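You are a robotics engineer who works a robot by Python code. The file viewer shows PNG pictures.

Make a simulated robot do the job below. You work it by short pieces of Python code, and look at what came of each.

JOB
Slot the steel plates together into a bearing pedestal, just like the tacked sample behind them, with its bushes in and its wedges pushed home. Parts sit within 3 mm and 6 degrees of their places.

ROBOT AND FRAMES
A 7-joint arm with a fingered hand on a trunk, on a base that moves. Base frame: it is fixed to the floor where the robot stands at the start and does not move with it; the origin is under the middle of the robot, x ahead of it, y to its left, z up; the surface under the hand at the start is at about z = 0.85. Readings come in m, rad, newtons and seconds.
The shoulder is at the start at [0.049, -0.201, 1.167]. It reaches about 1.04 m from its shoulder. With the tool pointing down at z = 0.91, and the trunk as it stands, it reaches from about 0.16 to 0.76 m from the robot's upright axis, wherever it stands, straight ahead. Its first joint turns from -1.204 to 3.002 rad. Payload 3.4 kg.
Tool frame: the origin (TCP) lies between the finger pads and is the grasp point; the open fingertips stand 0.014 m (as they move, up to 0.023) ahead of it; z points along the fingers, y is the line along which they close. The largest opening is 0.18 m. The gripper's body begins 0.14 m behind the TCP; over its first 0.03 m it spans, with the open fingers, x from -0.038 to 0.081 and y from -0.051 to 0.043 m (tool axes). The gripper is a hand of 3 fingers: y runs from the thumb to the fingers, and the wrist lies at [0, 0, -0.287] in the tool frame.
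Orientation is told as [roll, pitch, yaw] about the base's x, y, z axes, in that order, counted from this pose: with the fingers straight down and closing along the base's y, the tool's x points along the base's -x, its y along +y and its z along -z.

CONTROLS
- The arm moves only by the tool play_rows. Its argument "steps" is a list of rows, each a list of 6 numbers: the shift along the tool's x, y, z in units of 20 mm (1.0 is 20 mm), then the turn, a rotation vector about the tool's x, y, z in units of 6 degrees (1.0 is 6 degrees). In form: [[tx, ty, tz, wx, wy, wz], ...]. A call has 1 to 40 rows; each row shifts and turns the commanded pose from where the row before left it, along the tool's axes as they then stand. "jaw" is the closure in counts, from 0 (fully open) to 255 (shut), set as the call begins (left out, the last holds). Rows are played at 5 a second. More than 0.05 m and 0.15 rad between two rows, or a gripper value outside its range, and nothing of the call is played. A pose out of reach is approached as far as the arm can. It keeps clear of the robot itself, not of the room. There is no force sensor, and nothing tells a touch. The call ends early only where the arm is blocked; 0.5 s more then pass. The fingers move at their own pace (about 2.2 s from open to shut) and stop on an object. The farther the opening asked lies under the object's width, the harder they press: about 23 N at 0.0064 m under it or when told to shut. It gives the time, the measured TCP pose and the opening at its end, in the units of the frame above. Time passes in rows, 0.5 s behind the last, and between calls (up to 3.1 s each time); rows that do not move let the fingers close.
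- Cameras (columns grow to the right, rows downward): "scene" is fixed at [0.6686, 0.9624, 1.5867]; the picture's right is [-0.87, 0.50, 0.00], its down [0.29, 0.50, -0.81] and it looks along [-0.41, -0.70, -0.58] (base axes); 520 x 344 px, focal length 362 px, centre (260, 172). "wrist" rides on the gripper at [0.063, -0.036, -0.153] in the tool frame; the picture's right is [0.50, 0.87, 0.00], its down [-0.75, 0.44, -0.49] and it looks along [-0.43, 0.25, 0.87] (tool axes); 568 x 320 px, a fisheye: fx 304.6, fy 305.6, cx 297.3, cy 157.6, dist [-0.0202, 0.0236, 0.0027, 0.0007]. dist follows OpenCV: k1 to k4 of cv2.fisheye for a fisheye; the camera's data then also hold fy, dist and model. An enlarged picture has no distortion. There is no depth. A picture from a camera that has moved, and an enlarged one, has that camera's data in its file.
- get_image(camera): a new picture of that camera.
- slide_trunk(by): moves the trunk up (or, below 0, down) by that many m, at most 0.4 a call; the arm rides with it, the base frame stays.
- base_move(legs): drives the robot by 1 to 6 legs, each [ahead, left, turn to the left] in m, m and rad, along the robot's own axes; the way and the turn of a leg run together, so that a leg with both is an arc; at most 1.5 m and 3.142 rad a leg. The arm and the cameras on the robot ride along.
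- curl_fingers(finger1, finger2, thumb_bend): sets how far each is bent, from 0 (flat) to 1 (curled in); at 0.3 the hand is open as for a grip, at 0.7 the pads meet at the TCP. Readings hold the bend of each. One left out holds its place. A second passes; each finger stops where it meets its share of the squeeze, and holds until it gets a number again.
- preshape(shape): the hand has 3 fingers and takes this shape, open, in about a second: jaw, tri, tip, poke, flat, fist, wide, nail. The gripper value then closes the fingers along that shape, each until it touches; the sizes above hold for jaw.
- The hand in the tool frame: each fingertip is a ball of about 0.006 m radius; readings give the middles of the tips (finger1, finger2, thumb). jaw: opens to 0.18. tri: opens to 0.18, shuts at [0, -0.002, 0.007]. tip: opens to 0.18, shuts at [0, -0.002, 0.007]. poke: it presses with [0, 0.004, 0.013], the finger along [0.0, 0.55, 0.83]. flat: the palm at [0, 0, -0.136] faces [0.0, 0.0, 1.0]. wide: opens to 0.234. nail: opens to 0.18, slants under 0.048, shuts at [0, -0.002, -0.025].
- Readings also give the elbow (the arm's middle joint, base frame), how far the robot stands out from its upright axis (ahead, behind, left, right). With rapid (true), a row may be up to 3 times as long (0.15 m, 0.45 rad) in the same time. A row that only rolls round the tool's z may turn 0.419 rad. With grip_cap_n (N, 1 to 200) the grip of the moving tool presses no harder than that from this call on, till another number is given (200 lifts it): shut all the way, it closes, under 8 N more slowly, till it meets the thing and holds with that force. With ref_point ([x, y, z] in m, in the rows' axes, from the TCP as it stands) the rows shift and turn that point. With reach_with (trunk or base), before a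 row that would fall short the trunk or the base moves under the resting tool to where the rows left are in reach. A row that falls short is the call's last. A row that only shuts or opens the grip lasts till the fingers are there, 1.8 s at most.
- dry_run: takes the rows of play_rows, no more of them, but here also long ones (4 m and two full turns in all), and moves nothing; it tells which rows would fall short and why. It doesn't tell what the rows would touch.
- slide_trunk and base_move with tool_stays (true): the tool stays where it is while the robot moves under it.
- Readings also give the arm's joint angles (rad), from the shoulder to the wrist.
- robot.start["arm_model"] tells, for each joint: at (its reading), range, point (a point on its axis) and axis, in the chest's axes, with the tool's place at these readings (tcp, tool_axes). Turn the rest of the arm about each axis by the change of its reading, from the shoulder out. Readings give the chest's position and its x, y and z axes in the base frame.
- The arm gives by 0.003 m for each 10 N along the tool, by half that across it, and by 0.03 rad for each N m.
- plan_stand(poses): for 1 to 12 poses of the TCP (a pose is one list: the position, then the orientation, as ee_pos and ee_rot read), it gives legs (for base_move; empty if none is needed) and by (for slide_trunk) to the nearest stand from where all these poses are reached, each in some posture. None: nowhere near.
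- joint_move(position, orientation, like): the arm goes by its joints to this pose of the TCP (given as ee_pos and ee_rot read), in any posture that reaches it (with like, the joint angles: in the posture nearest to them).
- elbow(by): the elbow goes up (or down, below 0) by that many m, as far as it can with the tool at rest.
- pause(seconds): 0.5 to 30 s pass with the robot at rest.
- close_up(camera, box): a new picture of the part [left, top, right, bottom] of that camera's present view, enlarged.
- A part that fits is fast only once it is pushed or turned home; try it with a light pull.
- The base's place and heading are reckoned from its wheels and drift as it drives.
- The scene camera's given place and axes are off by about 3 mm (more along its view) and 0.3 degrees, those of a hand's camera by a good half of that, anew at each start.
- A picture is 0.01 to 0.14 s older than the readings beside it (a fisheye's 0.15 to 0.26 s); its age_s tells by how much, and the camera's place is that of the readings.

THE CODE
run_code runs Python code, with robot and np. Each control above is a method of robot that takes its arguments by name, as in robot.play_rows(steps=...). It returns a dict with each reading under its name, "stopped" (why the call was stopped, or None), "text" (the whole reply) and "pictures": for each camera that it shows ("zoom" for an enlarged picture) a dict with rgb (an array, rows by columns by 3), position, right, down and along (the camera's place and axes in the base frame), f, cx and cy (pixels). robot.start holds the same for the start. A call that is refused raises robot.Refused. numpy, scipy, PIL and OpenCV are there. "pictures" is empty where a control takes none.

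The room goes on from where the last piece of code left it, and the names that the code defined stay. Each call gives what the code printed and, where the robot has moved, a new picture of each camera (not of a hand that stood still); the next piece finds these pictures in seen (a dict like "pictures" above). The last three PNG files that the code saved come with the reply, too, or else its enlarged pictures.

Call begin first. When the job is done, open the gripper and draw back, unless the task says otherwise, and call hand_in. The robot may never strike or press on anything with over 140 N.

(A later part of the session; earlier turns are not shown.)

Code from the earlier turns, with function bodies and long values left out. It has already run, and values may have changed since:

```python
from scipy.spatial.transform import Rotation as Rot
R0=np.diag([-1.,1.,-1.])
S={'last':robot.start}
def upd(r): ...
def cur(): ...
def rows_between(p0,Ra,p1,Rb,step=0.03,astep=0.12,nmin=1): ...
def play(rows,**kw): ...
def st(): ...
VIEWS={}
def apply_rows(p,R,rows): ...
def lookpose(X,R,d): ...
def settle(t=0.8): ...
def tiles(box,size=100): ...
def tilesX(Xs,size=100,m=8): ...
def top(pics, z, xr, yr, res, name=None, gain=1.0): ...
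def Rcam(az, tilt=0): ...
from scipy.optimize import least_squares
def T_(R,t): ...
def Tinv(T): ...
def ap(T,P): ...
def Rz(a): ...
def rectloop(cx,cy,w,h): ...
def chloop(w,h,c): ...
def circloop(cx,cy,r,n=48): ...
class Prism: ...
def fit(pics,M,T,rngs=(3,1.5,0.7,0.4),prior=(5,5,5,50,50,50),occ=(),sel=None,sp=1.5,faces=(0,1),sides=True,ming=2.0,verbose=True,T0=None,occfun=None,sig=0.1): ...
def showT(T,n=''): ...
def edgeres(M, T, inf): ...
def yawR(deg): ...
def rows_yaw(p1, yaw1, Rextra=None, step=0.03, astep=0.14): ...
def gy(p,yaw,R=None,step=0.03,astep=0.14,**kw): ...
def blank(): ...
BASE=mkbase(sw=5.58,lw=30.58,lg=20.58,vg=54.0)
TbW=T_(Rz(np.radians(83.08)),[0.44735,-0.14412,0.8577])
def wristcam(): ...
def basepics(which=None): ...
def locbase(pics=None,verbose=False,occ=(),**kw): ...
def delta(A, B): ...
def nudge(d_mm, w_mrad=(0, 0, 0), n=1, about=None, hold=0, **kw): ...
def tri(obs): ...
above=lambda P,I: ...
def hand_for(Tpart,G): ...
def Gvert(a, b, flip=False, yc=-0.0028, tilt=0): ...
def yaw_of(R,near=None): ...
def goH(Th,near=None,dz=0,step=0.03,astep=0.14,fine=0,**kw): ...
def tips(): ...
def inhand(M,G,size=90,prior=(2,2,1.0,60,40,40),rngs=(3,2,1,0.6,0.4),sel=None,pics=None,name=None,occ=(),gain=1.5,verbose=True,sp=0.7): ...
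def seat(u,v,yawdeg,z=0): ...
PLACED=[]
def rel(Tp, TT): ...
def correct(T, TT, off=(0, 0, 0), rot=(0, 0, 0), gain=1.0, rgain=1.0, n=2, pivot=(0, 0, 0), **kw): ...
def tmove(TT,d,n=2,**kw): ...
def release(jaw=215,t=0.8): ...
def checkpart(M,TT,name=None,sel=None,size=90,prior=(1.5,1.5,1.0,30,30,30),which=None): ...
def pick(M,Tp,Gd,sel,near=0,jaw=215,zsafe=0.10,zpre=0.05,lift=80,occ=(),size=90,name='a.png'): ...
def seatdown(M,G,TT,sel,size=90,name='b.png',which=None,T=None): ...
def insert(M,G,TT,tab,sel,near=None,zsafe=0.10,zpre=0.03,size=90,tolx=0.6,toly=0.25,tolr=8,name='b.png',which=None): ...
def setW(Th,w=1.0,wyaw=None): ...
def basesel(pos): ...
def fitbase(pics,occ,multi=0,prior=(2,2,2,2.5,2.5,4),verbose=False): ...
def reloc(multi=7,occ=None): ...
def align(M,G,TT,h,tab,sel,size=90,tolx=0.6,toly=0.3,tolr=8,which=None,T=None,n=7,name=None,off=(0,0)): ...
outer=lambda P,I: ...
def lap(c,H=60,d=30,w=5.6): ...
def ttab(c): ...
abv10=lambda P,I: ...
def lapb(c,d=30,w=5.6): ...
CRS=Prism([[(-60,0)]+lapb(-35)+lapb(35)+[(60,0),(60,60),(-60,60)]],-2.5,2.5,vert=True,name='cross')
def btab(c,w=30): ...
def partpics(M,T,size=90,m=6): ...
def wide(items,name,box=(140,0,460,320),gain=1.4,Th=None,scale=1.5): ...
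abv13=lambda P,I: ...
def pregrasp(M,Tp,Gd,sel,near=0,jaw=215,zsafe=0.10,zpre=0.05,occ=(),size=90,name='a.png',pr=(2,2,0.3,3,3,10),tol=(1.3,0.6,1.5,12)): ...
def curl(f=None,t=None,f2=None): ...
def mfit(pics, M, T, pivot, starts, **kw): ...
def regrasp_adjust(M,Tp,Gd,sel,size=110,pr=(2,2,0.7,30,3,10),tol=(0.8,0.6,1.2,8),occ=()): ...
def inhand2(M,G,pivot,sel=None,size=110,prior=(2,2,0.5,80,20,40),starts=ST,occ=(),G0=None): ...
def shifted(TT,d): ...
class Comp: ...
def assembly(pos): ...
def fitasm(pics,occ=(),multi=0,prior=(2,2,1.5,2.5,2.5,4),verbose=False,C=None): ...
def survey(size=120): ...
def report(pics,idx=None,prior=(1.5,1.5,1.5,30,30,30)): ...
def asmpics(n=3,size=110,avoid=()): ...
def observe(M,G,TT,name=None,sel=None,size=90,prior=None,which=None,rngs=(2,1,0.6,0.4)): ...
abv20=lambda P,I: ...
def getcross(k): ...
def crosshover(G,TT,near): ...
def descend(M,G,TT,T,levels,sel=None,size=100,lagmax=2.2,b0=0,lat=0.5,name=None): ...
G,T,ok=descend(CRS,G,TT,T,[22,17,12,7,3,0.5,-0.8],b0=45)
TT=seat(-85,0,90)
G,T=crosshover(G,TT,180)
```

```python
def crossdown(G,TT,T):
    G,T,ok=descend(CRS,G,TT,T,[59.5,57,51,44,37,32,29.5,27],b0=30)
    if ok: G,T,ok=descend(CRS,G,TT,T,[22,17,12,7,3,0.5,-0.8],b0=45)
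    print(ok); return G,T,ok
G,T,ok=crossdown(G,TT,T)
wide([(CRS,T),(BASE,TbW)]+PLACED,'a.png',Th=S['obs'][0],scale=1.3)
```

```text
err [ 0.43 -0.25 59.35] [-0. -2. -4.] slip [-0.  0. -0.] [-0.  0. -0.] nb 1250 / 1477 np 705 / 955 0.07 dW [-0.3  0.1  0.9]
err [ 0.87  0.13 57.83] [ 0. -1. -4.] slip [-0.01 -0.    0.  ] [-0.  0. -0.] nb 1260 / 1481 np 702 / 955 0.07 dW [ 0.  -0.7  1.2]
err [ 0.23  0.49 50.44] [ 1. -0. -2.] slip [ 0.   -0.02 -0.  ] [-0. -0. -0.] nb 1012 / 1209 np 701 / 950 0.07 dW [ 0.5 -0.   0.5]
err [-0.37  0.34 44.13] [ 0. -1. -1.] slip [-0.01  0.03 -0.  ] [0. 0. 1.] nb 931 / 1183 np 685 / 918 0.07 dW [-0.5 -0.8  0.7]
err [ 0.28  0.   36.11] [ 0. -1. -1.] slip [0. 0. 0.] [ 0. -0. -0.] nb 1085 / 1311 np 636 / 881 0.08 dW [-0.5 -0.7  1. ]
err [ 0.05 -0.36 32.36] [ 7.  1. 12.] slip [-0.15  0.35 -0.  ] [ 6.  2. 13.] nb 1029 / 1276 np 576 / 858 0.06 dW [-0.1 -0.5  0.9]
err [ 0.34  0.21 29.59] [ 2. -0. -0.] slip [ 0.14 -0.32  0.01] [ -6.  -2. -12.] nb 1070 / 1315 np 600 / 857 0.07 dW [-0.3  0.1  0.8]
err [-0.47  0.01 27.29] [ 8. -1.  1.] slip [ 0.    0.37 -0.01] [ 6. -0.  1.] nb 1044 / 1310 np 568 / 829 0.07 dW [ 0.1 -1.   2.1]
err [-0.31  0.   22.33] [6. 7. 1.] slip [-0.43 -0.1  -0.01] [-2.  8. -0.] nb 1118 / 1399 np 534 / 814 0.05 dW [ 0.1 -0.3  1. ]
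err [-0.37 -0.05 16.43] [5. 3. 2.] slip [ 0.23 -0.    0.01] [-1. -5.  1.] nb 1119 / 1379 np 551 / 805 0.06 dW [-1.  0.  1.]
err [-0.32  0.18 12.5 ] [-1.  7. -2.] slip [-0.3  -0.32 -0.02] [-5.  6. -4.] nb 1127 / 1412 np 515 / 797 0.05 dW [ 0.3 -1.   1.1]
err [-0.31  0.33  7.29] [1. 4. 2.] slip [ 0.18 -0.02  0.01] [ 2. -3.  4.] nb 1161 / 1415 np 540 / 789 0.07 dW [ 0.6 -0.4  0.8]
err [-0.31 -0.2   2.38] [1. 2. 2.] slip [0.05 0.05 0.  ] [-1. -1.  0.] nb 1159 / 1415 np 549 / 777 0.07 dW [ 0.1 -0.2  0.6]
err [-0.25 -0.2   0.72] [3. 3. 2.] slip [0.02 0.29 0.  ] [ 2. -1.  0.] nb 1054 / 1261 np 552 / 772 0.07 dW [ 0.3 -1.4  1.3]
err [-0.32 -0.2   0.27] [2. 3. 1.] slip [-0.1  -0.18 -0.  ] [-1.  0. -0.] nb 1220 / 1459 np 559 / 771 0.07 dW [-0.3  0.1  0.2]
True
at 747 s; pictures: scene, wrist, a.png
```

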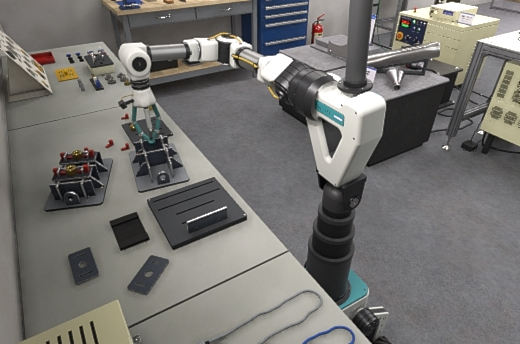

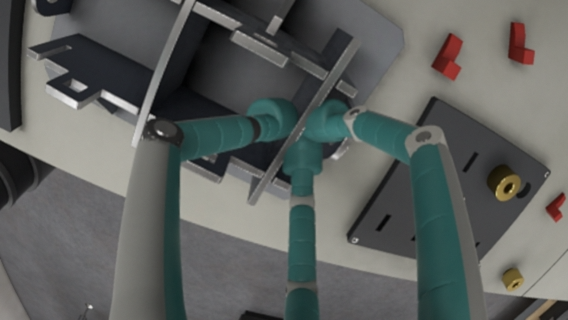

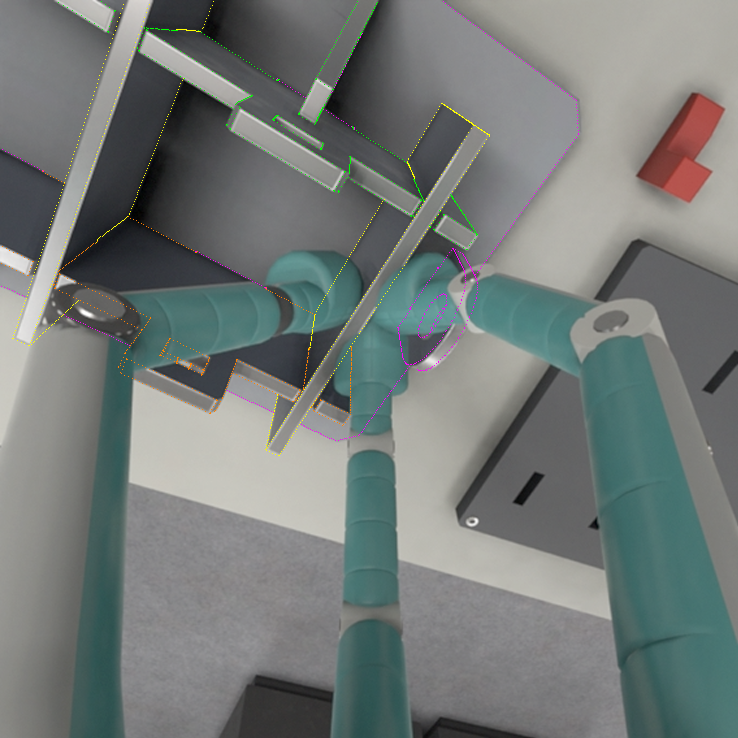

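```python
release(230); nudge([0,0,45],n=6); nudge([0,0,55],n=3)
PLACED.append((CRS,TT))
G=getcross(2)
TT=seat(85,0,-90)
G,T=crosshover(G,TT,0)
G,T,ok=crossdown(G,TT,T)
wide([(CRS,T),(BASE,TbW)]+PLACED,'a.png',Th=S['obs'][0],scale=1.3)
```

```text
cross inl 250 / 354 / 409 rms 0.086 dx [-0.44  0.37  0.05 -0.71 -0.05  3.39] sd [0.05 0.05 0.28 2.82 2.31 0.79]
pregrasp [ 0.3 -1.2  0.6  3.6 -7.9  0.7] 378 / 409
pregrasp [-0.1 -0.3  0.9 -6.   3.   0.7] 237 / 409
w 0.0056 tips [[3.6, 4.4, 6.5], [-2.4, 3.8, 7.1], [-0.1, -8.2, 6.4]]
inhand 471 / 673 0.052  t [ 0.57 -4.22 58.07] rpy deg [177.96  -0.61 178.74]
inhand 466 / 673 0.051  t [ 0.75 -4.98 58.06] rpy deg [177.25  -0.86 177.9 ]
err [  0.24  -0.08 109.42] [-9. -1. 19.] slip [-0.01  0.02 -0.  ] [ 0.  0. -0.] nb 1481 / 1635 np 680 / 961 0.06 dW [-1.2 -1.   2.3]
err [-0.69 -1.03 68.69] [-2. -1.  3.] slip [ 0.03 -0.04 -0.01] [-1. -1.  0.] nb 1290 / 1430 np 688 / 960 0.05 dW [-0.  -0.4  1.6]
err [-0.36 -0.17 62.06] [-2. -1.  3.] slip [-0.01 -0.01  0.  ] [-0.  0.  0.] nb 1271 / 1390 np 694 / 960 0.05 dW [-1.4 -0.8  1.8]
err [-0.44  0.45 61.8 ] [-2. -1.  3.] slip [ 0. -0. -0.] [-0. -0.  0.] nb 1264 / 1395 np 687 / 960 0.05 dW [-1.3 -0.6  1.5]
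err [ 0.38  0.69 62.57] [-3. -1.  2.] slip [ 0.  0. -0.] [ 0. -0. -0.] nb 1255 / 1401 np 688 / 960 0.05 dW [-0.5 -0.   0.5]
err [-0.18  0.4  62.32] [-3. -1.  2.] slip [-0.01 -0.    0.  ] [-0.  0.  0.] nb 1255 / 1390 np 688 / 960 0.05 dW [-0.6 -0.5  0.9]
err [ 0.35 -0.23 59.37] [-2. -2.  3.] slip [-0. -0. -0.] [-0.  0.  0.] nb 1306 / 1431 np 682 / 960 0.05 dW [-0.4 -0.9  2.1]
err [ 0.2   0.47 56.99] [-3. -2.  3.] slip [ 0.01 -0.02  0.  ] [-0. -0. -0.] nb 1287 / 1398 np 689 / 960 0.05 dW [-0.4  0.2  1.4]
err [-0.07 -0.21 51.3 ] [-2. -2.  4.] slip [-0.01  0.03 -0.  ] [0. 0. 2.] nb 1298 / 1384 np 680 / 944 0.06 dW [-0.8 -0.7  1.4]
err [-0.16 -0.8  43.14] [-3. -8.  5.] slip [ 0.34 -0.03 -0.01] [-1. -7.  1.] nb 1203 / 1318 np 653 / 898 0.05 dW [-0.4 -0.2  1. ]
err [ 0.01  0.16 38.66] [-3. -2.  6.] slip [-0.35  0.02  0.01] [-0.  7.  1.] nb 1236 / 1368 np 616 / 895 0.05 dW [-1.7 -0.6  0.7]
err [-0.2   0.05 30.89] [-6. -1.  6.] slip [-0.02 -0.07 -0.01] [-0.  0.  0.] nb 1250 / 1374 np 582 / 861 0.06 dW [-0.3  0.   0.5]
err [-0.03 -0.19 29.43] [-7. 12.  9.] slip [-0.71 -0.1  -0.01] [-2. 13.  3.] nb 1201 / 1351 np 606 / 851 0.06 dW [-1.3 -0.3  1. ]
err [-0.21 -0.42 27.98] [-5.  1.  6.] slip [0.59 0.08 0.02] [  1. -11.  -4.] nb 1214 / 1368 np 557 / 826 0.07 dW [-1.  -0.   1.4]
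err [-0.19 -0.21 21.17] [-1.  2.  0.] slip [-0.06  0.29  0.  ] [ 5.  1. -5.] nb 1234 / 1384 np 497 / 806 0.06 dW [-1.8 -0.4  0.4]
err [-0.18 -0.09 16.74] [1. 9. 1.] slip [-0.37  0.07 -0.  ] [1. 7. 1.] nb 1270 / 1415 np 471 / 796 0.05 dW [-0.2 -0.8  1.1]
err [-0.18 -0.06 12.36] [3. 9. 0.] slip [-0.05  0.16 -0.  ] [ 3.  1. -1.] nb 1265 / 1402 np 475 / 788 0.06 dW [-1.5 -0.6  0.4]
err [-0.14 -0.24  7.13] [-10.   1.  -0.] slip [ 0.47 -0.92  0.01] [-14.  -9.  -0.] nb 1203 / 1340 np 462 / 778 0.07 dW [-0.7  0.   1.8]
err [-0.05  0.13  3.02] [-3. -4. -0.] slip [0.19 0.3  0.01] [ 7. -4.  0.] nb 1234 / 1380 np 457 / 771 0.07 dW [-0.9 -0.5  1.7]
err [-0.19 -0.29  0.62] [-4.  2.  5.] slip [-0.38  0.01  0.01] [-1.  6.  5.] nb 1193 / 1343 np 408 / 764 0.06 dW [-0.4  0.   0.5]
err [0.69 0.15 0.2 ] [-4. -5. -1.] slip [0.92 0.13 0.  ] [-0. -7. -6.] nb 1177 / 1332 np 350 / 678 0.06 dW [-1.3 -0.3  0.9]
True
at 804 s; pictures: scene, wrist, a.png
```

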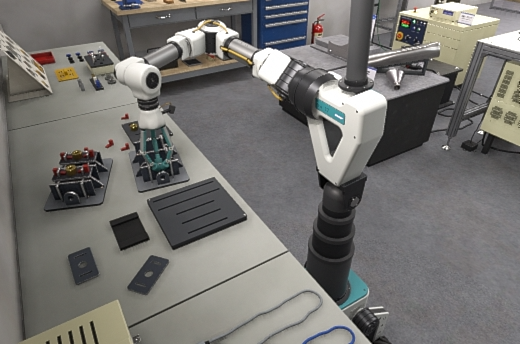

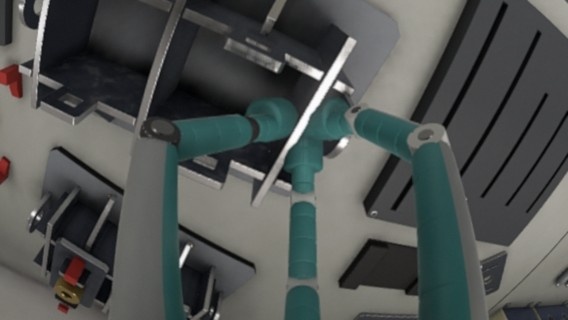

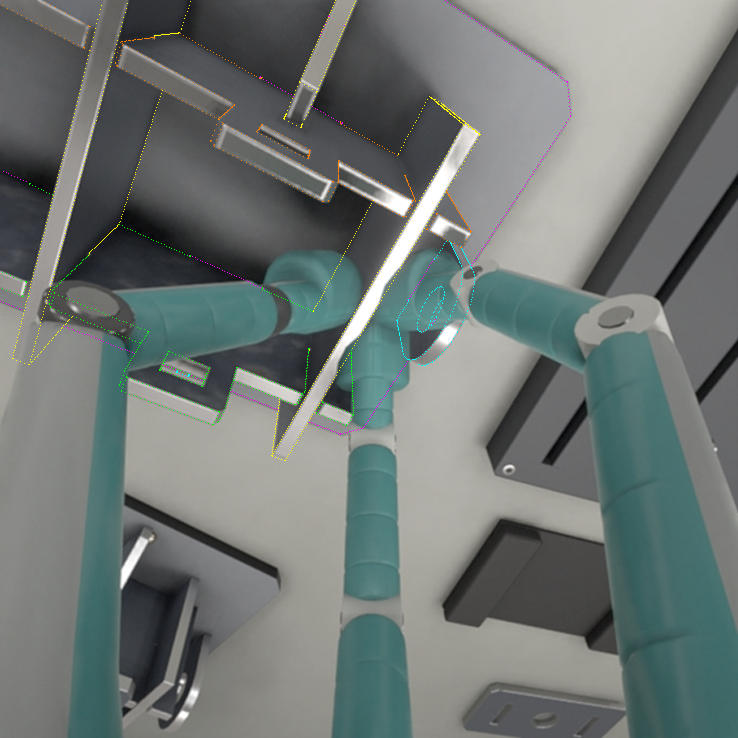

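```python
release(230); nudge([0,0,45],n=6); nudge([0,0,70],n=3)
PLACED.append((CRS,TT))
R=Rcam(-7,-5); gy(lookpose(ap(TbW,[0,0,0.03]),R,0.33),-37,R,jaw=0); settle(); st()
Th,pics=survey(); _=report(pics)
wide([(BASE,TbW)]+PLACED,'a.png',Th=Th,scale=1.2)
R=Rcam(0,0); P=lookpose([0.66,0.25,0.855],R,0.32); print(P)
gy([0.45,0.1,1.03],-30,R); gy(P,-30,R); settle(); st()
VIEWS['c0']=tiles([170,20,430,280],100)
im=top(VIEWS['c0'],0.856,(0.52,0.84),(0.06,0.42),0.00035,'b.png',gain=1.3)
```

```text
pos [0.3695, -0.136, 1.0307] rot [-0.045, 0.082, -0.651] w 0.1799 t 811.5 q [-0.372, 1.634, 0.824, 1.829, -1.379, 1.981, 2.562]
best start 0 0 2304 / 2821 / 3110
dW [-0.4 -0.2  1.6  0.6 -2.   1.9]
0 gusset [0.11 0.06 0.01] [ 2. -4.  2.] 11 / 21
1 gusset [ 0.03 -0.03  0.03] [ 0.  0. -0.] 8 / 25
2 gusset [ 0.33 -0.11  0.25] [-2. -2.  0.] 156 / 194
3 gusset [ 0.33 -0.25  0.35] [-2.  8.  1.] 137 / 194
4 lug [-0.49 -0.49  0.2 ] [ 1.  5. -4.] 172 / 190
5 lug [ 0.22  0.22 -0.45] [ 1. -2.  1.] 158 / 187
6 web [0.16 0.32 0.5 ] [-0. -2. -0.] 672 / 978
7 web [-0.31  0.25 -0.03] [ 1.  2. -2.] 567 / 956
8 cross [-0.83 -0.03 -0.28] [4. 5. 0.] 361 / 487
9 cross [ 0.92 -0.88 -0.15] [-9. -6. -3.] 397 / 456
10 cross [-0.31 -0.8  -0.16] [-19.   5.   1.] 260 / 454
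[0.5754 0.2505 0.9812]
DRY: would fall short: row 7 (row 7: joint 1, 2, 7 at its end (1 is at the shoulder); short by 0.024 m and 0.0 rad; another posture of the arm reaches the last pose; with reach_with the robot looks for a place from which the rows are in reach)
fingertips at the last pose, as now bent (base frame): [[0.527, 0.335, 0.975], [0.671, 0.252, 0.975], [0.526, 0.168, 0.975]]
Traceback (most recent call last):
  File "code78", line 8, in <module>
    gy([0.45,0.1,1.03],-30,R); gy(P,-30,R); settle(); st()
                               ~~^^^^^^^^^
  File "code17", line 22, in gy
    if not check(rows): raise RuntimeError('not in reach')
                        ^^^^^^^^^^^^^^^^^^^^^^^^^^^^^^^^^^
RuntimeError: not in reach
at 814 s; pictures: scene, wrist, a.png
```

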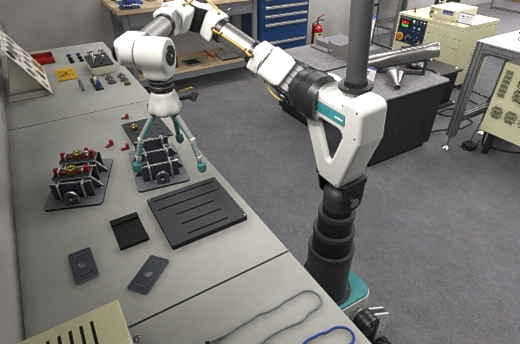

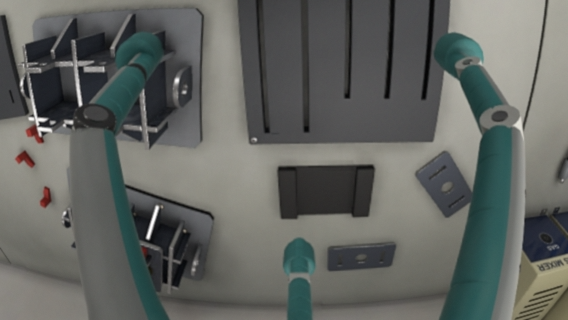

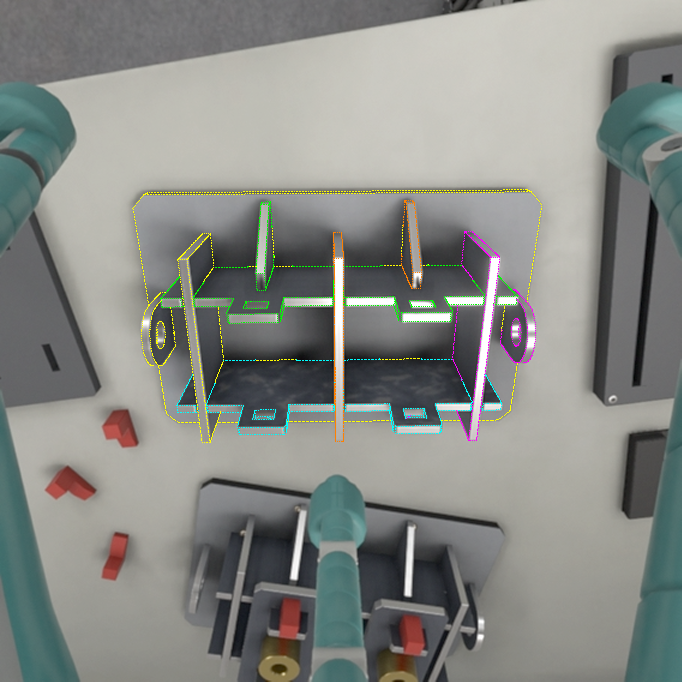

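```python
R=Rcam(35,0); P=lookpose([0.66,0.24,0.855],R,0.33); print(P)
gy(P,5,R); settle(); st()
VIEWS['c0']=tilesX([[0.755+a,0.205+b,0.856] for a in(-.04,.04) for b in(-.06,.06)],90)+tilesX([[0.615+a,0.31+b,0.856] for a in(-.06,.06) for b in(-.06,.06)],90)+tilesX([[0.61+a,0.13+b,0.86] for a in(-.04,.04) for b in(-.06,.06)],130)
im=top(VIEWS['c0'],0.856,(0.52,0.82),(0.06,0.40),0.00033,'b.png',gain=1.3)
```

```text
[0.5864 0.189  0.9899]
pos [0.586, 0.1907, 0.9898] rot [0.002, -0.002, 0.089] w 0.1799 t 816.5 q [-0.941, 2.569, 1.03, 1.473, -1.107, 1.405, 2.227]
at 817 s; pictures: scene, wrist, b.png
```

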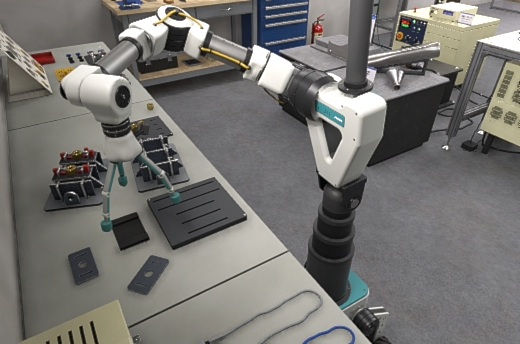

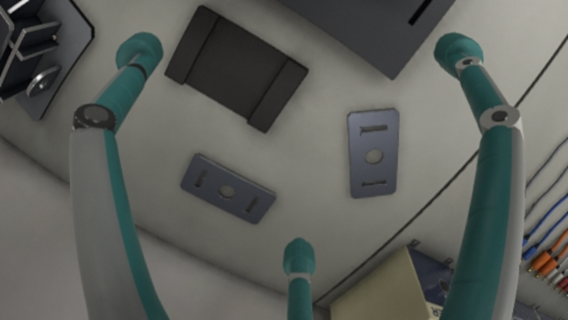

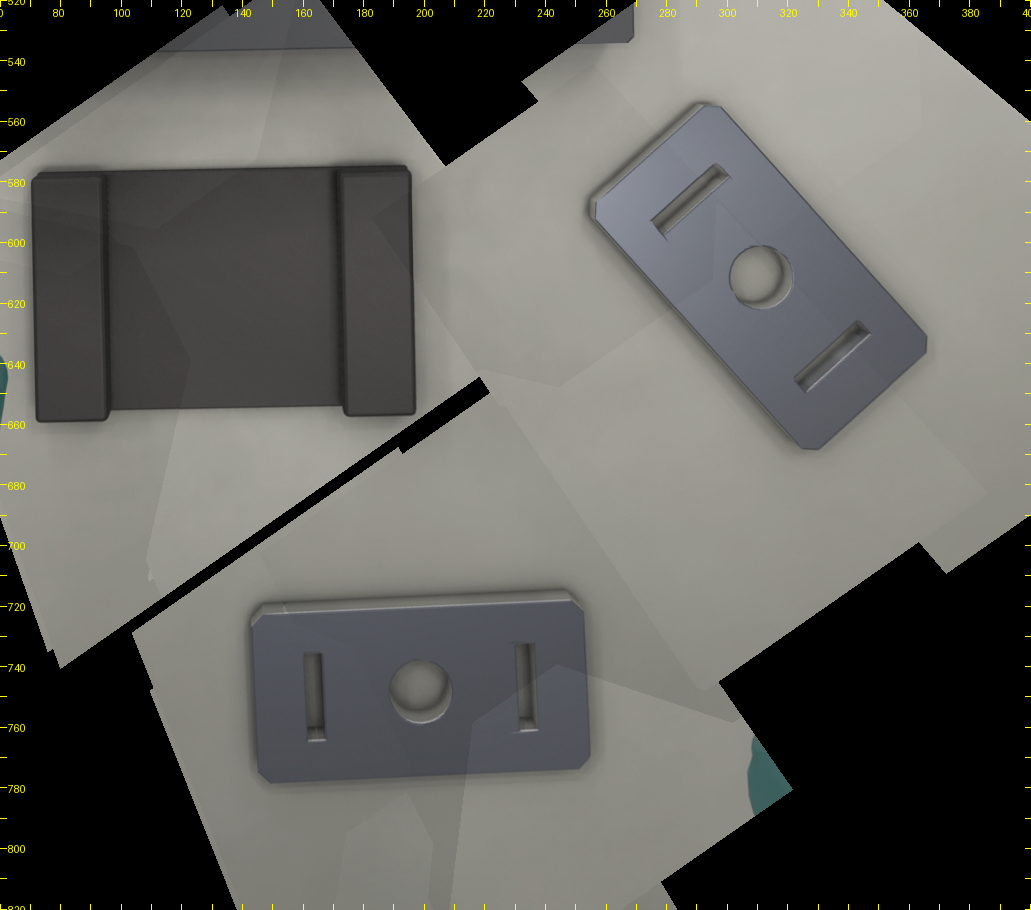

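```python
def mkcap(sw=5.7,sl=28.7,r=10.35): return Prism([chloop(110,56,4),rectloop(-35,0,sw,sl),rectloop(35,0,sw,sl),circloop(0,0,r,40)],0,6,name='cap')
CAP=mkcap()
TK=[]
for c,yw in [((0.6115,0.3112),42),((0.748,0.199),92)]:
    T=T_(Rz(np.radians(yw)),[*c,0.85])
    T,inf=fit(VIEWS['c0'],CAP,T,prior=(3,3,1,2,2,40),rngs=(3,1.5,0.8,0.5),sp=0.7); showT(T); TK.append(T)
    print([(tuple(map(int,k)),round(float(v[0]),2)) for k,v in edgeres(CAP,T,inf).items() if k[2]==1 and k[0]<3 and v[1]>3], np.median([v[0] for k,v in edgeres(CAP,T,inf).items() if k[2]==1 and k[0]==3]))
def Gflat(zc,yc,x=0):  # part bottom at tool z=zc, centre at tool y=yc
    return T_(R0,[x,yc,zc])
Gk=Gflat(0.0125,-0.0107)
for k,T in enumerate(TK):
    for flip in (0,180):
        H=Tinv(S['W'])@hand_for(T@T_(Rz(np.radians(flip)),[0,0,0]),Gk); y=yaw_of(H[:3,:3],130)
        p0,Ra=cur()
        rows=rows_yaw(H[:3,3]+[0,0,0.08],y,H[:3,:3],step=0.05); p1,R1=apply_rows(p0,Ra,rows); rows+=rows_between(p1,R1,H[:3,3],H[:3,:3],0.04)
        print(k,round(y),robot.dry_run(steps=rows)['text'].split('\n')[0])
blank()
```

```text
cap inl 746 / 1043 / 1068 rms 0.091 dx [ 0.58  1.25 -1.91  0.42 -1.13 -1.15] sd [0.05 0.09 0.18 1.62 1.39 0.63]
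 t [612.08 312.45 848.09] rpy deg [-0.03 -0.06 41.93]
[((0, 0, 1), -0.05), ((0, 1, 1), 0.32), ((0, 2, 1), 0.13), ((0, 3, 1), -0.02), ((0, 4, 1), -0.01), ((0, 5, 1), -0.27), ((0, 6, 1), 0.04), ((0, 7, 1), 0.34), ((1, 1, 1), -0.21), ((1, 2, 1), 0.32), ((1, 3, 1), 0.63), ((2, 1, 1), -0.22), ((2, 2, 1), 0.33), ((2, 3, 1), 0.16)] 0.10291925497617628
cap inl 782 / 995 / 1041 rms 0.097 dx [ 0.11 -0.3   0.02  0.44  2.19 12.01] sd [0.11 0.04 0.15 1.47 1.17 1.23]
 t [748.11 198.7  850.02] rpy deg [ 0.12 -0.03 92.69]
[((0, 0, 1), -0.02), ((0, 1, 1), 0.05), ((0, 2, 1), 0.01), ((0, 3, 1), -0.04), ((0, 4, 1), -0.2), ((0, 5, 1), -0.18), ((0, 6, 1), -0.52), ((0, 7, 1), 0.03), ((1, 0, 1), -0.28), ((1, 1, 1), -0.01), ((1, 2, 1), -0.12), ((1, 3, 1), 0.48), ((2, 0, 1), -0.29), ((2, 1, 1), 0.15), ((2, 2, 1), -0.04), ((2, 3, 1), 0.11)] -0.029757806990772726
0 42 would fall short: row 2, 3, 4, 5, 7 (row 2: joint 1, 2 at its end (1 is at the shoulder); short by 0.03 m and 0.122 rad; another posture of the arm reaches the last pose; with reach_with the robot looks for a place from which the rows are in reach)
0 222 would fall short: row 6, 8, 10, 12, 14, 16, 18, 20, 22, 24, 26, 28, 29, 30 (row 6: joint 1, 2 at its end (1 is at the shoulder); short by 0.004 m and 0.07 rad; another posture of the arm reaches the last pose; with reach_with the robot looks for a place from which the rows are in reach)
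1 93 would fall short: row 3, 4, 5, 6, 7, 8, 9, 10, 11, 12, 13 (row 3: joint 1, 2 at its end (1 is at the shoulder); short by 0.013 m and 0.105 rad; another posture of the arm reaches the last pose; with reach_with the robot looks for a place from which the rows are in reach)
1 273 would fall short: row 7, 9, 11, 13, 15, 18, 21, 25, 29, 33, 37, 38 (row 7: joint 1, 2 at its end (1 is at the shoulder); short by 0.004 m and 0.07 rad; another posture of the arm reaches the last pose; with reach_with the robot looks for a place from which the rows are in reach)
at 817 s; pictures: scene, wrist, blank.png
```

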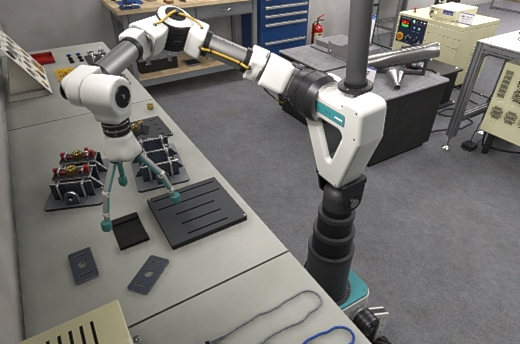

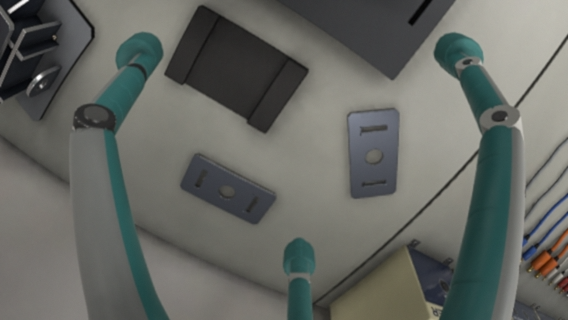

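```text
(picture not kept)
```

```python
AM=robot.start['arm_model']; q0=np.array(AM['at']); RNG=np.array(AM['range']); AP=np.array(AM['point']); AX=np.array(AM['axis']); AX/=np.linalg.norm(AX,axis=1,keepdims=True)
U,_,Vt=np.linalg.svd(np.array(AM['tool_axes']).T); T0c=T_(U@Vt,AM['tcp'])
def chestT(r=None):
    r=r or S['last']; U,_,Vt=np.linalg.svd(np.array(r['chest axes']).T); return T_(U@Vt,r['chest position'])
def fk(q):
    T=np.eye(4); pts=[]
    for i in range(7):
        pts.append(ap(T,AP[i])); R=Rot.from_rotvec(AX[i]*(q[i]-q0[i])).as_matrix(); T=T@T_(R,AP[i]-R@AP[i])
    return T@T0c,pts
print(delta(chestT()@fk(S['last']['joint angles'])[0],T_(cur()[1],cur()[0])))
def iks(H,C,q2s,seed):
    out=[]; Tt=Tinv(C)@H; q=np.array(seed,float)
    for q2 in q2s:
        def f(x): 
            d=delta(fk(np.r_[x[0],q2,x[1:]])[0],Tt); return np.r_[d[:3],d[3:]*0.3]
        s=least_squares(f,np.r_[q[0],q[2:]])
        if s.cost<1: q=np.r_[s.x[0],q2,s.x[1:]]; out.append((q.copy(),ap(C,fk(q)[1][3])))
    return out
for k,T in enumerate(TK):
    H=Tinv(S['W'])@hand_for(T,Gk)
    for dy,dz in[(0,0),(0.15,0),(0,0.1)]:
        C=chestT(); C[:3,3]+=[0,dy,dz]; print('cap',k,dy,dz)
        for q,e in iks(H,C,[2.5,2.2,1.9,1.6,1.3,1.0],S['last']['joint angles']): print('   ',np.round(q,2),np.round(e,2))
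blank()
```

```text
[ 2.801  -2.4741 -1.8543  5.5639  0.4281  1.2072]
cap 0 0 0
cap 0 0.15 0
    [-1.32  2.5   1.27  1.42 -1.41  1.39  1.59] [0.37 0.06 1.21]
cap 0 0 0.1
cap 1 0 0
cap 1 0.15 0
cap 1 0 0.1
at 817 s; pictures: blank.png
```

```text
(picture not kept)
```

```python
def ik_elbow(H,C,ez,seed):
    Tt=Tinv(C)@H
    def f(q):
        T,p=fk(q); d=delta(T,Tt); return np.r_[d[:3],d[3:]*0.3,(ap(C,p[3])[2]-ez)*300]
    s=least_squares(f,np.clip(seed,RNG[:,0]+.01,RNG[:,1]-.01),bounds=(RNG[:,0],RNG[:,1])); return s.x,s.cost,ap(C,fk(s.x)[1][3])
C=chestT()
for nm,H in [('capA',hand_for(TK[0],Gk)),('capB',hand_for(TK[1],Gk)),('place+',hand_for(seat(45,0,-90,60),Gk)),('place-',hand_for(seat(-45,0,90,60),Gk)),('switch',T_(yawR(40),[0.40,-0.13,1.10]))]:
    H=Tinv(S['W'])@H
    for ez in (1.1,1.2,1.3):
        q,c,e=ik_elbow(H,C,ez,[1.8,0.5,-1.8,1.3,-1.3,1.4,1.0]); print(nm,ez,np.round(q,2),'%.1f'%c,np.round(e,2))
blank()
```

```text
capA 1.1 [ 1.47  0.32 -1.28  1.27 -1.82  1.73  1.75] 0.0 [0.42 0.02 1.1 ]
capA 1.2 [ 1.78  0.32 -1.81  1.27 -1.41  1.41  1.76] 0.0 [0.42 0.02 1.2 ]
capA 1.3 [ 2.08  0.18 -2.36  1.31 -0.91  1.07  1.62] 0.0 [0.41 0.07 1.3 ]
capB 1.1 [ 1.44  0.25 -0.94  0.72 -2.15  1.76  0.3 ] 0.0 [0.42 0.04 1.1 ]
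capB 1.2 [ 1.8   0.27 -2.04  0.71 -1.16  1.39  0.32] 0.0 [0.42 0.04 1.2 ]
capB 1.3 [ 1.98  0.19 -2.57  0.83 -0.66  1.19  0.24] 101.1 [0.42 0.06 1.26]
place+ 1.1 [ 0.92  1.28 -0.53  1.81 -1.7   1.92  2.09] 0.0 [ 0.16 -0.25  1.1 ]
place+ 1.2 [ 2.13  1.39 -1.96  1.81 -1.48  1.61  2.1 ] 0.0 [ 0.14 -0.26  1.2 ]
place+ 1.3 [ 2.61  1.27 -2.57  1.8  -1.35  1.46  2.08] 99.2 [ 0.15 -0.25  1.26]
place- 1.1 [ 0.5   1.35 -0.06  1.64 -1.76  1.93 -1.36] 0.0 [ 0.11 -0.26  1.1 ]
place- 1.2 [ 2.73  1.49 -2.57  1.63 -1.5   1.63 -1.35] 2.1 [ 0.1  -0.27  1.19]
place- 1.3 [ 2.68  1.43 -2.57  1.6  -1.46  1.61 -1.35] 420.2 [ 0.11 -0.27  1.21]
switch 1.1 [ 2.45  1.46 -1.85  1.75 -1.38  2.01  1.2 ] 653.5 [ 0.11 -0.27  1.21]
switch 1.2 [ 2.62  1.43 -2.04  1.73 -1.36  2.01  1.19] 36.3 [ 0.11 -0.26  1.23]
switch 1.3 [ 2.97  1.34 -2.48  1.71 -1.28  1.92  1.17] 80.2 [ 0.1  -0.26  1.26]
at 817 s; pictures: blank.png
```

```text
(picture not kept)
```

```python
gy([0.50,0.08,1.06],40,jaw=150); gy([0.42,-0.15,1.06],40); settle(0.5); st(); print(S['last']['elbow'])
qa=np.array(S['last']['joint angles']); C=chestT(); H=T_(cur()[1],cur()[0])
for ez in (1.12,1.16,1.2,1.24):
    qb,c,e=ik_elbow(H,C,ez,[2.2,1.4,-1.9,1.7,-1.4,1.8,1.2])
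    P=np.array([(C@fk(qa+(qb-qa)*t)[0])[:3,3] for t in np.linspace(0,1,21)]); E=np.array([ap(C,fk(qa+(qb-qa)*t)[1][3]) for t in np.linspace(0,1,21)])
    print(ez,np.round(qb,2),'%.1f'%c,'tcp range',np.round(P.min(0),3),np.round(P.max(0),3),'elbow zmin %.2f'%E[:,2].min())
blank()
```

```text
pos [0.4174, -0.1508, 1.0594] rot [0.002, -0.001, 0.699] w 0.0735 t 821.3 q [-0.6, 1.696, 1.086, 1.714, -1.414, 1.936, 1.148]
[0.1048, -0.2665, 1.221]
1.12 [ 1.68  1.47 -1.12  1.71 -1.5   2.01  1.14] 207.8 tcp range [ 0.389 -0.179  1.042] [ 0.417 -0.145  1.063] elbow zmin 1.17
1.16 [ 1.83  1.46 -1.28  1.7  -1.49  2.01  1.14] 43.5 tcp range [ 0.389 -0.179  1.041] [ 0.417 -0.145  1.063] elbow zmin 1.17
1.2 [ 2.12  1.46 -1.59  1.69 -1.46  1.99  1.13] 0.0 tcp range [ 0.389 -0.178  1.038] [ 0.417 -0.145  1.063] elbow zmin 1.18
1.24 [ 2.92  1.4  -2.51  1.7  -1.36  1.86  1.11] 0.0 tcp range [ 0.393 -0.169  1.022] [ 0.426 -0.124  1.062] elbow zmin 1.17
at 821 s; pictures: scene, wrist, blank.png
```

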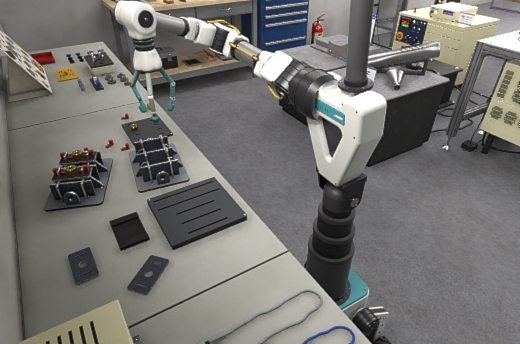

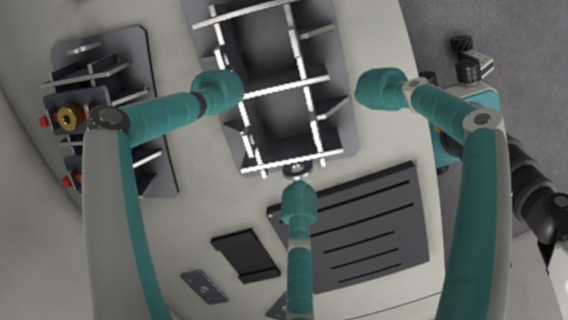

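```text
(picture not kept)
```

```python
qb,c,e=ik_elbow(H,C,1.205,[2.2,1.4,-1.9,1.7,-1.4,1.8,1.2])
r=upd(robot.joint_move(position=S['last']['ee_pos'],orientation=S['last']['ee_rot'],like=[float(x) for x in qb])); print(r['text']); settle(0.5)
for k,T in enumerate(TK):
    for flip in (0,180):
        H=Tinv(S['W'])@hand_for(T@T_(Rz(np.radians(flip)),[0,0,0]),Gk); y=yaw_of(H[:3,:3],130)
        p0,Ra=cur()
        rows=rows_yaw(H[:3,3]+[0,0,0.12],y,H[:3,:3],step=0.05); p1,R1=apply_rows(p0,Ra,rows); rows+=rows_between(p1,R1,H[:3,3],H[:3,:3],0.04)
        print(k,round(y),robot.dry_run(steps=rows)['text'].split('\n')[0])
blank()
```

```text
clock: 828.0
ee_pos: [0.4185, -0.1514, 1.0602]
ee_rot: [0.005, -0.005, 0.698]
grip_width: 0.0735
shape: jaw
bend: [0.54, 0.54, 0.53]
fingertips: [[0.0365, 0.0212, 0.0069], [-0.0378, 0.0215, 0.0069], [0.0005, -0.0431, 0.0068]]
joint angles: [-0.67, 1.695, 1.218, 1.702, -1.412, 1.986, 1.15]
elbow: [0.1143, -0.2664, 1.2021]
trunk travel left (down, up): [-0.275, 0.268]
robot x, y, heading: [-0.0077, 0.3143, 0.003]
stands out: [0.488, 0.267, 0.242, 0.651]
chest position: [0.0314, 0.3059, 1.1564]
chest axes: [[0.9938, 0.005, -0.1108], [-0.0043, 1.0, 0.0062], [0.1108, -0.0057, 0.9938]]
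0 42 would fall short: row 9, 10, 11, 14 (row 9: joint 1, 2 at its end (1 is at the shoulder); short by 0.011 m and 0.0 rad; another posture of the arm reaches the last pose; with reach_with the robot looks for a place from which the rows are in reach)
0 222 would fall short: row 20, 21, 22, 23, 24, 27 (row 20: joint 1, 2 at its end (1 is at the shoulder); short by 0.012 m and 0.07 rad; another posture of the arm reaches the last pose; with reach_with the robot looks for a place from which the rows are in reach)
1 93 would fall short: row 8, 9, 10, 13 (row 8: joint 1, 2 at its end (1 is at the shoulder); short by 0.005 m and 0.017 rad; another posture of the arm reaches the last pose; with reach_with the robot looks for a place from which the rows are in reach)
1 273 would fall short: row 24, 25, 26, 27, 28, 29, 30, 33 (row 24: joint 1, 2 at its end (1 is at the shoulder); short by 0.018 m and 0.14 rad; another posture of the arm reaches the last pose; with reach_with the robot looks for a place from which the rows are in reach)
at 829 s; pictures: scene, wrist, blank.png
```

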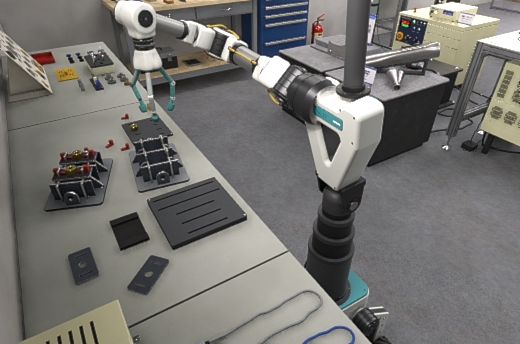

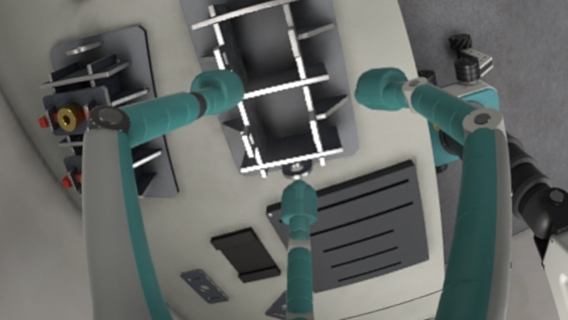

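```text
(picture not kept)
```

```python
qa=np.array(S['last']['joint angles']); C=chestT(); H=T_(yawR(42),[0.60,0.31,1.05])
for ez in (1.18,1.24,1.3):
    qb,c,e=ik_elbow(H,C,ez,[1.8,0.4,-1.9,1.3,-1.4,1.6,1.6])
    P=np.array([(C@fk(qa+(qb-qa)*t)[0])[:3,3] for t in np.linspace(0,1,11)]); E=np.array([ap(C,fk(qa+(qb-qa)*t)[1][3]) for t in np.linspace(0,1,11)])
    print(ez,np.round(qb,2),'%.1f'%c,'elbow zmin %.2f'%E[:,2].min()); print(np.round(P.T,2))
blank()
```

```text
1.18 [ 1.74  0.28 -1.14  1.19 -1.7   2.01  1.74] 4.3 elbow zmin 0.97
[[ 0.41  0.4   0.39  0.4   0.43  0.48  0.52  0.56  0.58  0.59  0.6 ]
 [-0.15 -0.19 -0.2  -0.18 -0.13 -0.06  0.02  0.11  0.2   0.26  0.31]
 [ 1.06  1.04  0.99  0.95  0.91  0.89  0.9   0.92  0.96  1.    1.05]]
1.24 [ 1.9   0.32 -1.44  1.19 -1.45  1.84  1.74] 0.0 elbow zmin 0.99
[[ 0.41  0.4   0.4   0.41  0.45  0.49  0.53  0.56  0.58  0.59  0.6 ]
 [-0.15 -0.18 -0.19 -0.16 -0.1  -0.03  0.06  0.15  0.23  0.28  0.31]
 [ 1.06  1.03  0.99  0.95  0.92  0.91  0.92  0.95  0.98  1.01  1.05]]
1.3 [ 2.1   0.32 -1.79  1.2  -1.17  1.64  1.69] 0.0 elbow zmin 1.00
[[ 0.41  0.4   0.4   0.43  0.46  0.51  0.54  0.55  0.56  0.57  0.6 ]
 [-0.15 -0.17 -0.17 -0.13 -0.06  0.03  0.12  0.21  0.28  0.31  0.31]
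 [ 1.06  1.03  0.99  0.95  0.93  0.93  0.94  0.97  0.99  1.02  1.05]]
at 829 s; pictures: blank.png
```

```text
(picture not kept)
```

```python
gy([0.48,-0.05,1.02],40)
r=upd(robot.slide_trunk(by=0.15)); settle(0.5); st(); print(S['last']['chest position'],S['last']['elbow'])
qa=np.array(S['last']['joint angles']); C=chestT(); p=cur()[0]; H=T_(yawR(40),p+[0.02,0.04,0])
for ez in (1.3,1.35,1.4):
    qb,c,e=ik_elbow(H,C,ez,[2.0,1.0,-1.8,1.6,-1.4,1.6,1.4])
    P=np.array([(C@fk(qa+(qb-qa)*t)[0])[:3,3] for t in np.linspace(0,1,11)]); E=np.array([ap(C,fk(qa+(qb-qa)*t)[1][3]) for t in np.linspace(0,1,11)])
    print(ez,np.round(qb,2),'%.1f'%c,'elbow zmin %.2f'%E[:,2].min(),np.round(P.min(0),2),np.round(P.max(0),2))
blank()
```

```text
pos [0.4794, -0.0511, 1.1676] rot [-0.003, 0.0, 0.695] w 0.0735 t 833.0 q [-0.422, 2.251, 0.309, 1.682, -0.977, 1.319, 1.169]
[0.0018, 0.3049, 1.3154] [0.1524, -0.1816, 1.5295]
1.3 [ 1.46  1.04 -1.03  1.6  -1.62  2.01  1.42] 1.5 elbow zmin 1.27 [ 0.4  -0.18  1.11] [ 0.5  -0.01  1.19]
1.35 [ 1.72  1.08 -1.4   1.6  -1.49  1.86  1.41] 0.0 elbow zmin 1.30 [ 0.4  -0.18  1.1 ] [ 0.5  -0.01  1.19]
1.4 [ 2.04  1.08 -1.84  1.61 -1.35  1.71  1.39] 0.0 elbow zmin 1.30 [ 0.4  -0.18  1.09] [ 0.5  -0.01  1.19]
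at 833 s; pictures: scene, wrist, blank.png
```

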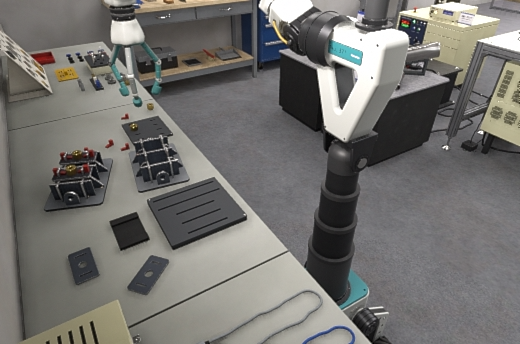

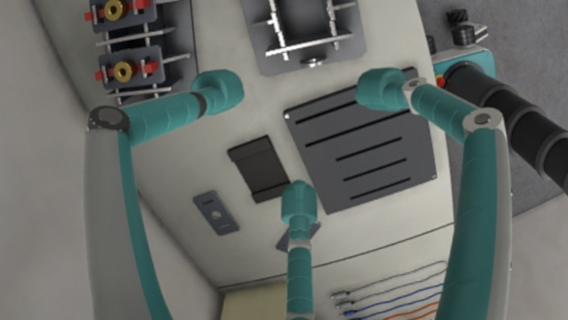

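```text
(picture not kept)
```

```python
gy([0.47,-0.17,1.13],40); settle(0.5); st()
qa=np.array(S['last']['joint angles']); C=chestT(); H=T_(yawR(40),[0.50,-0.08,1.11])
qb,c,e=ik_elbow(H,C,1.33,[2.0,1.0,-1.8,1.6,-1.4,1.6,1.4])
P=np.array([(C@fk(qa+(qb-qa)*t)[0])[:3,3] for t in np.linspace(0,1,11)]); print(np.round(qb,2),c,P.min(0),P.max(0))
if P[:,2].min()>1.04:
    try:
        r=upd(robot.joint_move(position=[0.50,-0.08,1.11],orientation=[0,0,float(np.radians(40))],like=[float(x) for x in qb])); print(r['text'])
    except robot.Refused as ex: print('refused',ex)
blank()
```

```text
pos [0.4701, -0.1671, 1.1323] rot [0.0, 0.006, 0.703] w 0.0735 t 835.2 q [-0.363, 2.086, 0.168, 1.548, -1.086, 1.36, 0.935]
[ 1.65  1.2  -1.45  1.57 -1.55  1.76  1.24] 1.6376130015854606e-23 [ 0.3911 -0.2351  1.0556] [ 0.5   -0.08   1.138]
clock: 840.2
ee_pos: [0.5004, -0.0813, 1.1102]
ee_rot: [0.005, 0.0, 0.699]
grip_width: 0.0735
shape: jaw
bend: [0.54, 0.54, 0.53]
fingertips: [[0.0365, 0.0212, 0.0069], [-0.0378, 0.0215, 0.0069], [0.0005, -0.0431, 0.0068]]
joint angles: [1.545, 1.203, -1.318, 1.587, -1.581, 1.791, 1.258]
elbow: [0.1876, -0.2334, 1.3236]
trunk travel left (down, up): [-0.421, 0.121]
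robot x, y, heading: [-0.0077, 0.3143, 0.003]
stands out: [0.575, 0.267, 0.242, 0.627]
chest position: [0.0017, 0.3047, 1.3217]
chest axes: [[0.9999, 0.0044, -0.0106], [-0.0043, 1.0, 0.0058], [0.0106, -0.0057, 0.9999]]
at 840 s; pictures: scene, wrist, blank.png
```

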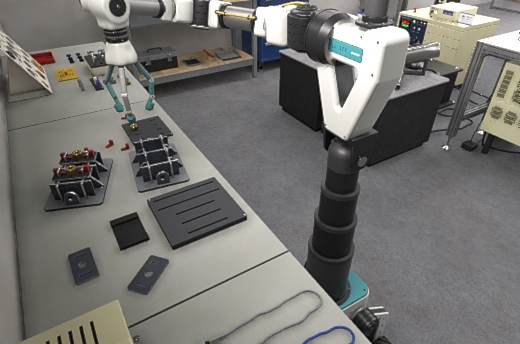

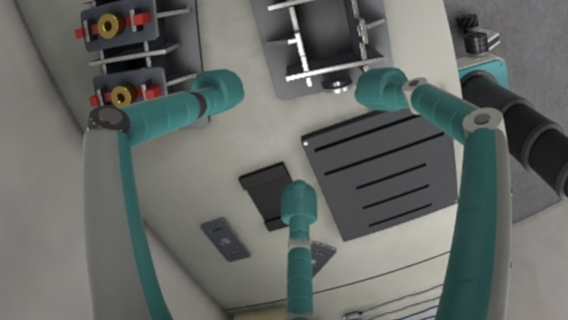

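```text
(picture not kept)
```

```python
gy([0.50,0.15,1.13],40); st(); print(S['last']['elbow'])
r=upd(robot.slide_trunk(by=-0.13)); settle(0.5); st(); print(S['last']['chest position'],S['last']['elbow'])
for k,T in enumerate(TK):
    for flip in (0,180):
        H=Tinv(S['W'])@hand_for(T@T_(Rz(np.radians(flip)),[0,0,0]),Gk); y=yaw_of(H[:3,:3],130)
        p0,Ra=cur()
        rows=rows_yaw(H[:3,3]+[0,0,0.10],y,H[:3,:3],step=0.05); p1,R1=apply_rows(p0,Ra,rows); rows+=rows_between(p1,R1,H[:3,3],H[:3,:3],0.04)
        print(k,round(y),robot.dry_run(steps=rows)['text'].split('\n')[0])
blank()
```

```text
pos [0.5011, 0.1514, 1.1272] rot [-0.005, 0.002, 0.696] w 0.0735 t 842.4 q [1.614, 0.791, -1.37, 1.696, -1.525, 1.796, 1.792]
[0.3116, -0.1377, 1.3401]
pos [0.5002, 0.1511, 0.9989] rot [-0.002, 0.0, 0.695] w 0.0735 t 845.2 q [1.531, 0.782, -1.155, 1.766, -1.595, 1.916, 1.84]
[0.023, 0.307, 1.1931] [0.3356, -0.1375, 1.1747]
0 42 every row is in reach
0 222 every row is in reach
1 93 every row is in reach
1 273 every row is in reach
at 845 s; pictures: scene, wrist, blank.png
```

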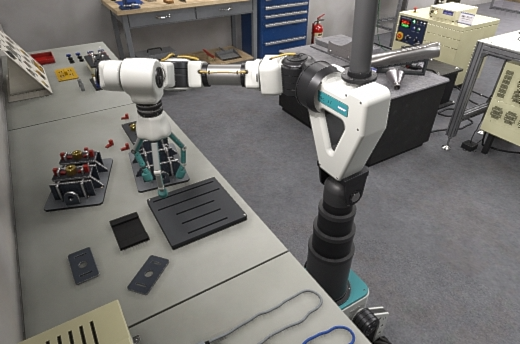

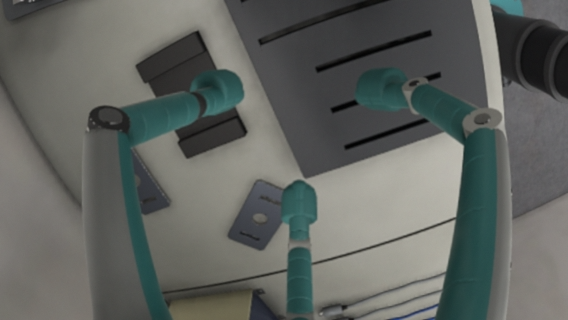

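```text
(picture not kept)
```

```python
_play=play
def play(rows,**kw):
    r=_play(rows,**kw)
    if r['elbow'][2]<1.06: print('ELBOW LOW',r['elbow'])
    return r
for T in TK: T[2,3]=0.850; T[:3,:3]=Rz(np.arctan2(T[1,0],T[0,0]))
def capfit(Tp,prior=(2,2,0.5,3,3,15),size=110,verbose=True):
    pics=partpics(CAP,Tp,size); T,inf=fit(pics,CAP,Tp,prior=prior,rngs=(2.5,1.2,0.6,0.4),sp=0.8,verbose=verbose); return T,pics
Gk=Gflat(0.0130,-0.0107)
goH(hand_for(TK[0],Gk),near=42,dz=0.10,jaw=115); print(S['last']['elbow'])
goH(hand_for(TK[0],Gk),dz=0.035,fine=1); settle(0.6); print(S['last']['elbow']); st()
T,pics=capfit(TK[0]); showT(T); showT(Tinv(pics[0]['Th'])@T)
wide([(CAP,T)],'a.png',scale=1.3)
```

```text
[0.4156, 0.0228, 1.1988]
[0.417, 0.023, 1.1651]
pos [0.6067, 0.3226, 0.8978] rot [0.001, 0.002, 0.741] w 0.0979 t 850.4 q [1.578, 0.321, -1.452, 1.246, -1.667, 1.642, 1.752]
cap inl 0 / 0 / 946 rms 9.000 dx [0. 0. 0. 0. 0. 0.] sd [ 2.   2.   0.5  3.   3.  15. ]
 t [612.08 312.45 850.  ] rpy deg [ 0.    0.   41.93]
 t [  1.26 -10.23  48.37] rpy deg [ 179.85    0.04 -179.67]
at 850 s; pictures: scene, wrist, a.png
```

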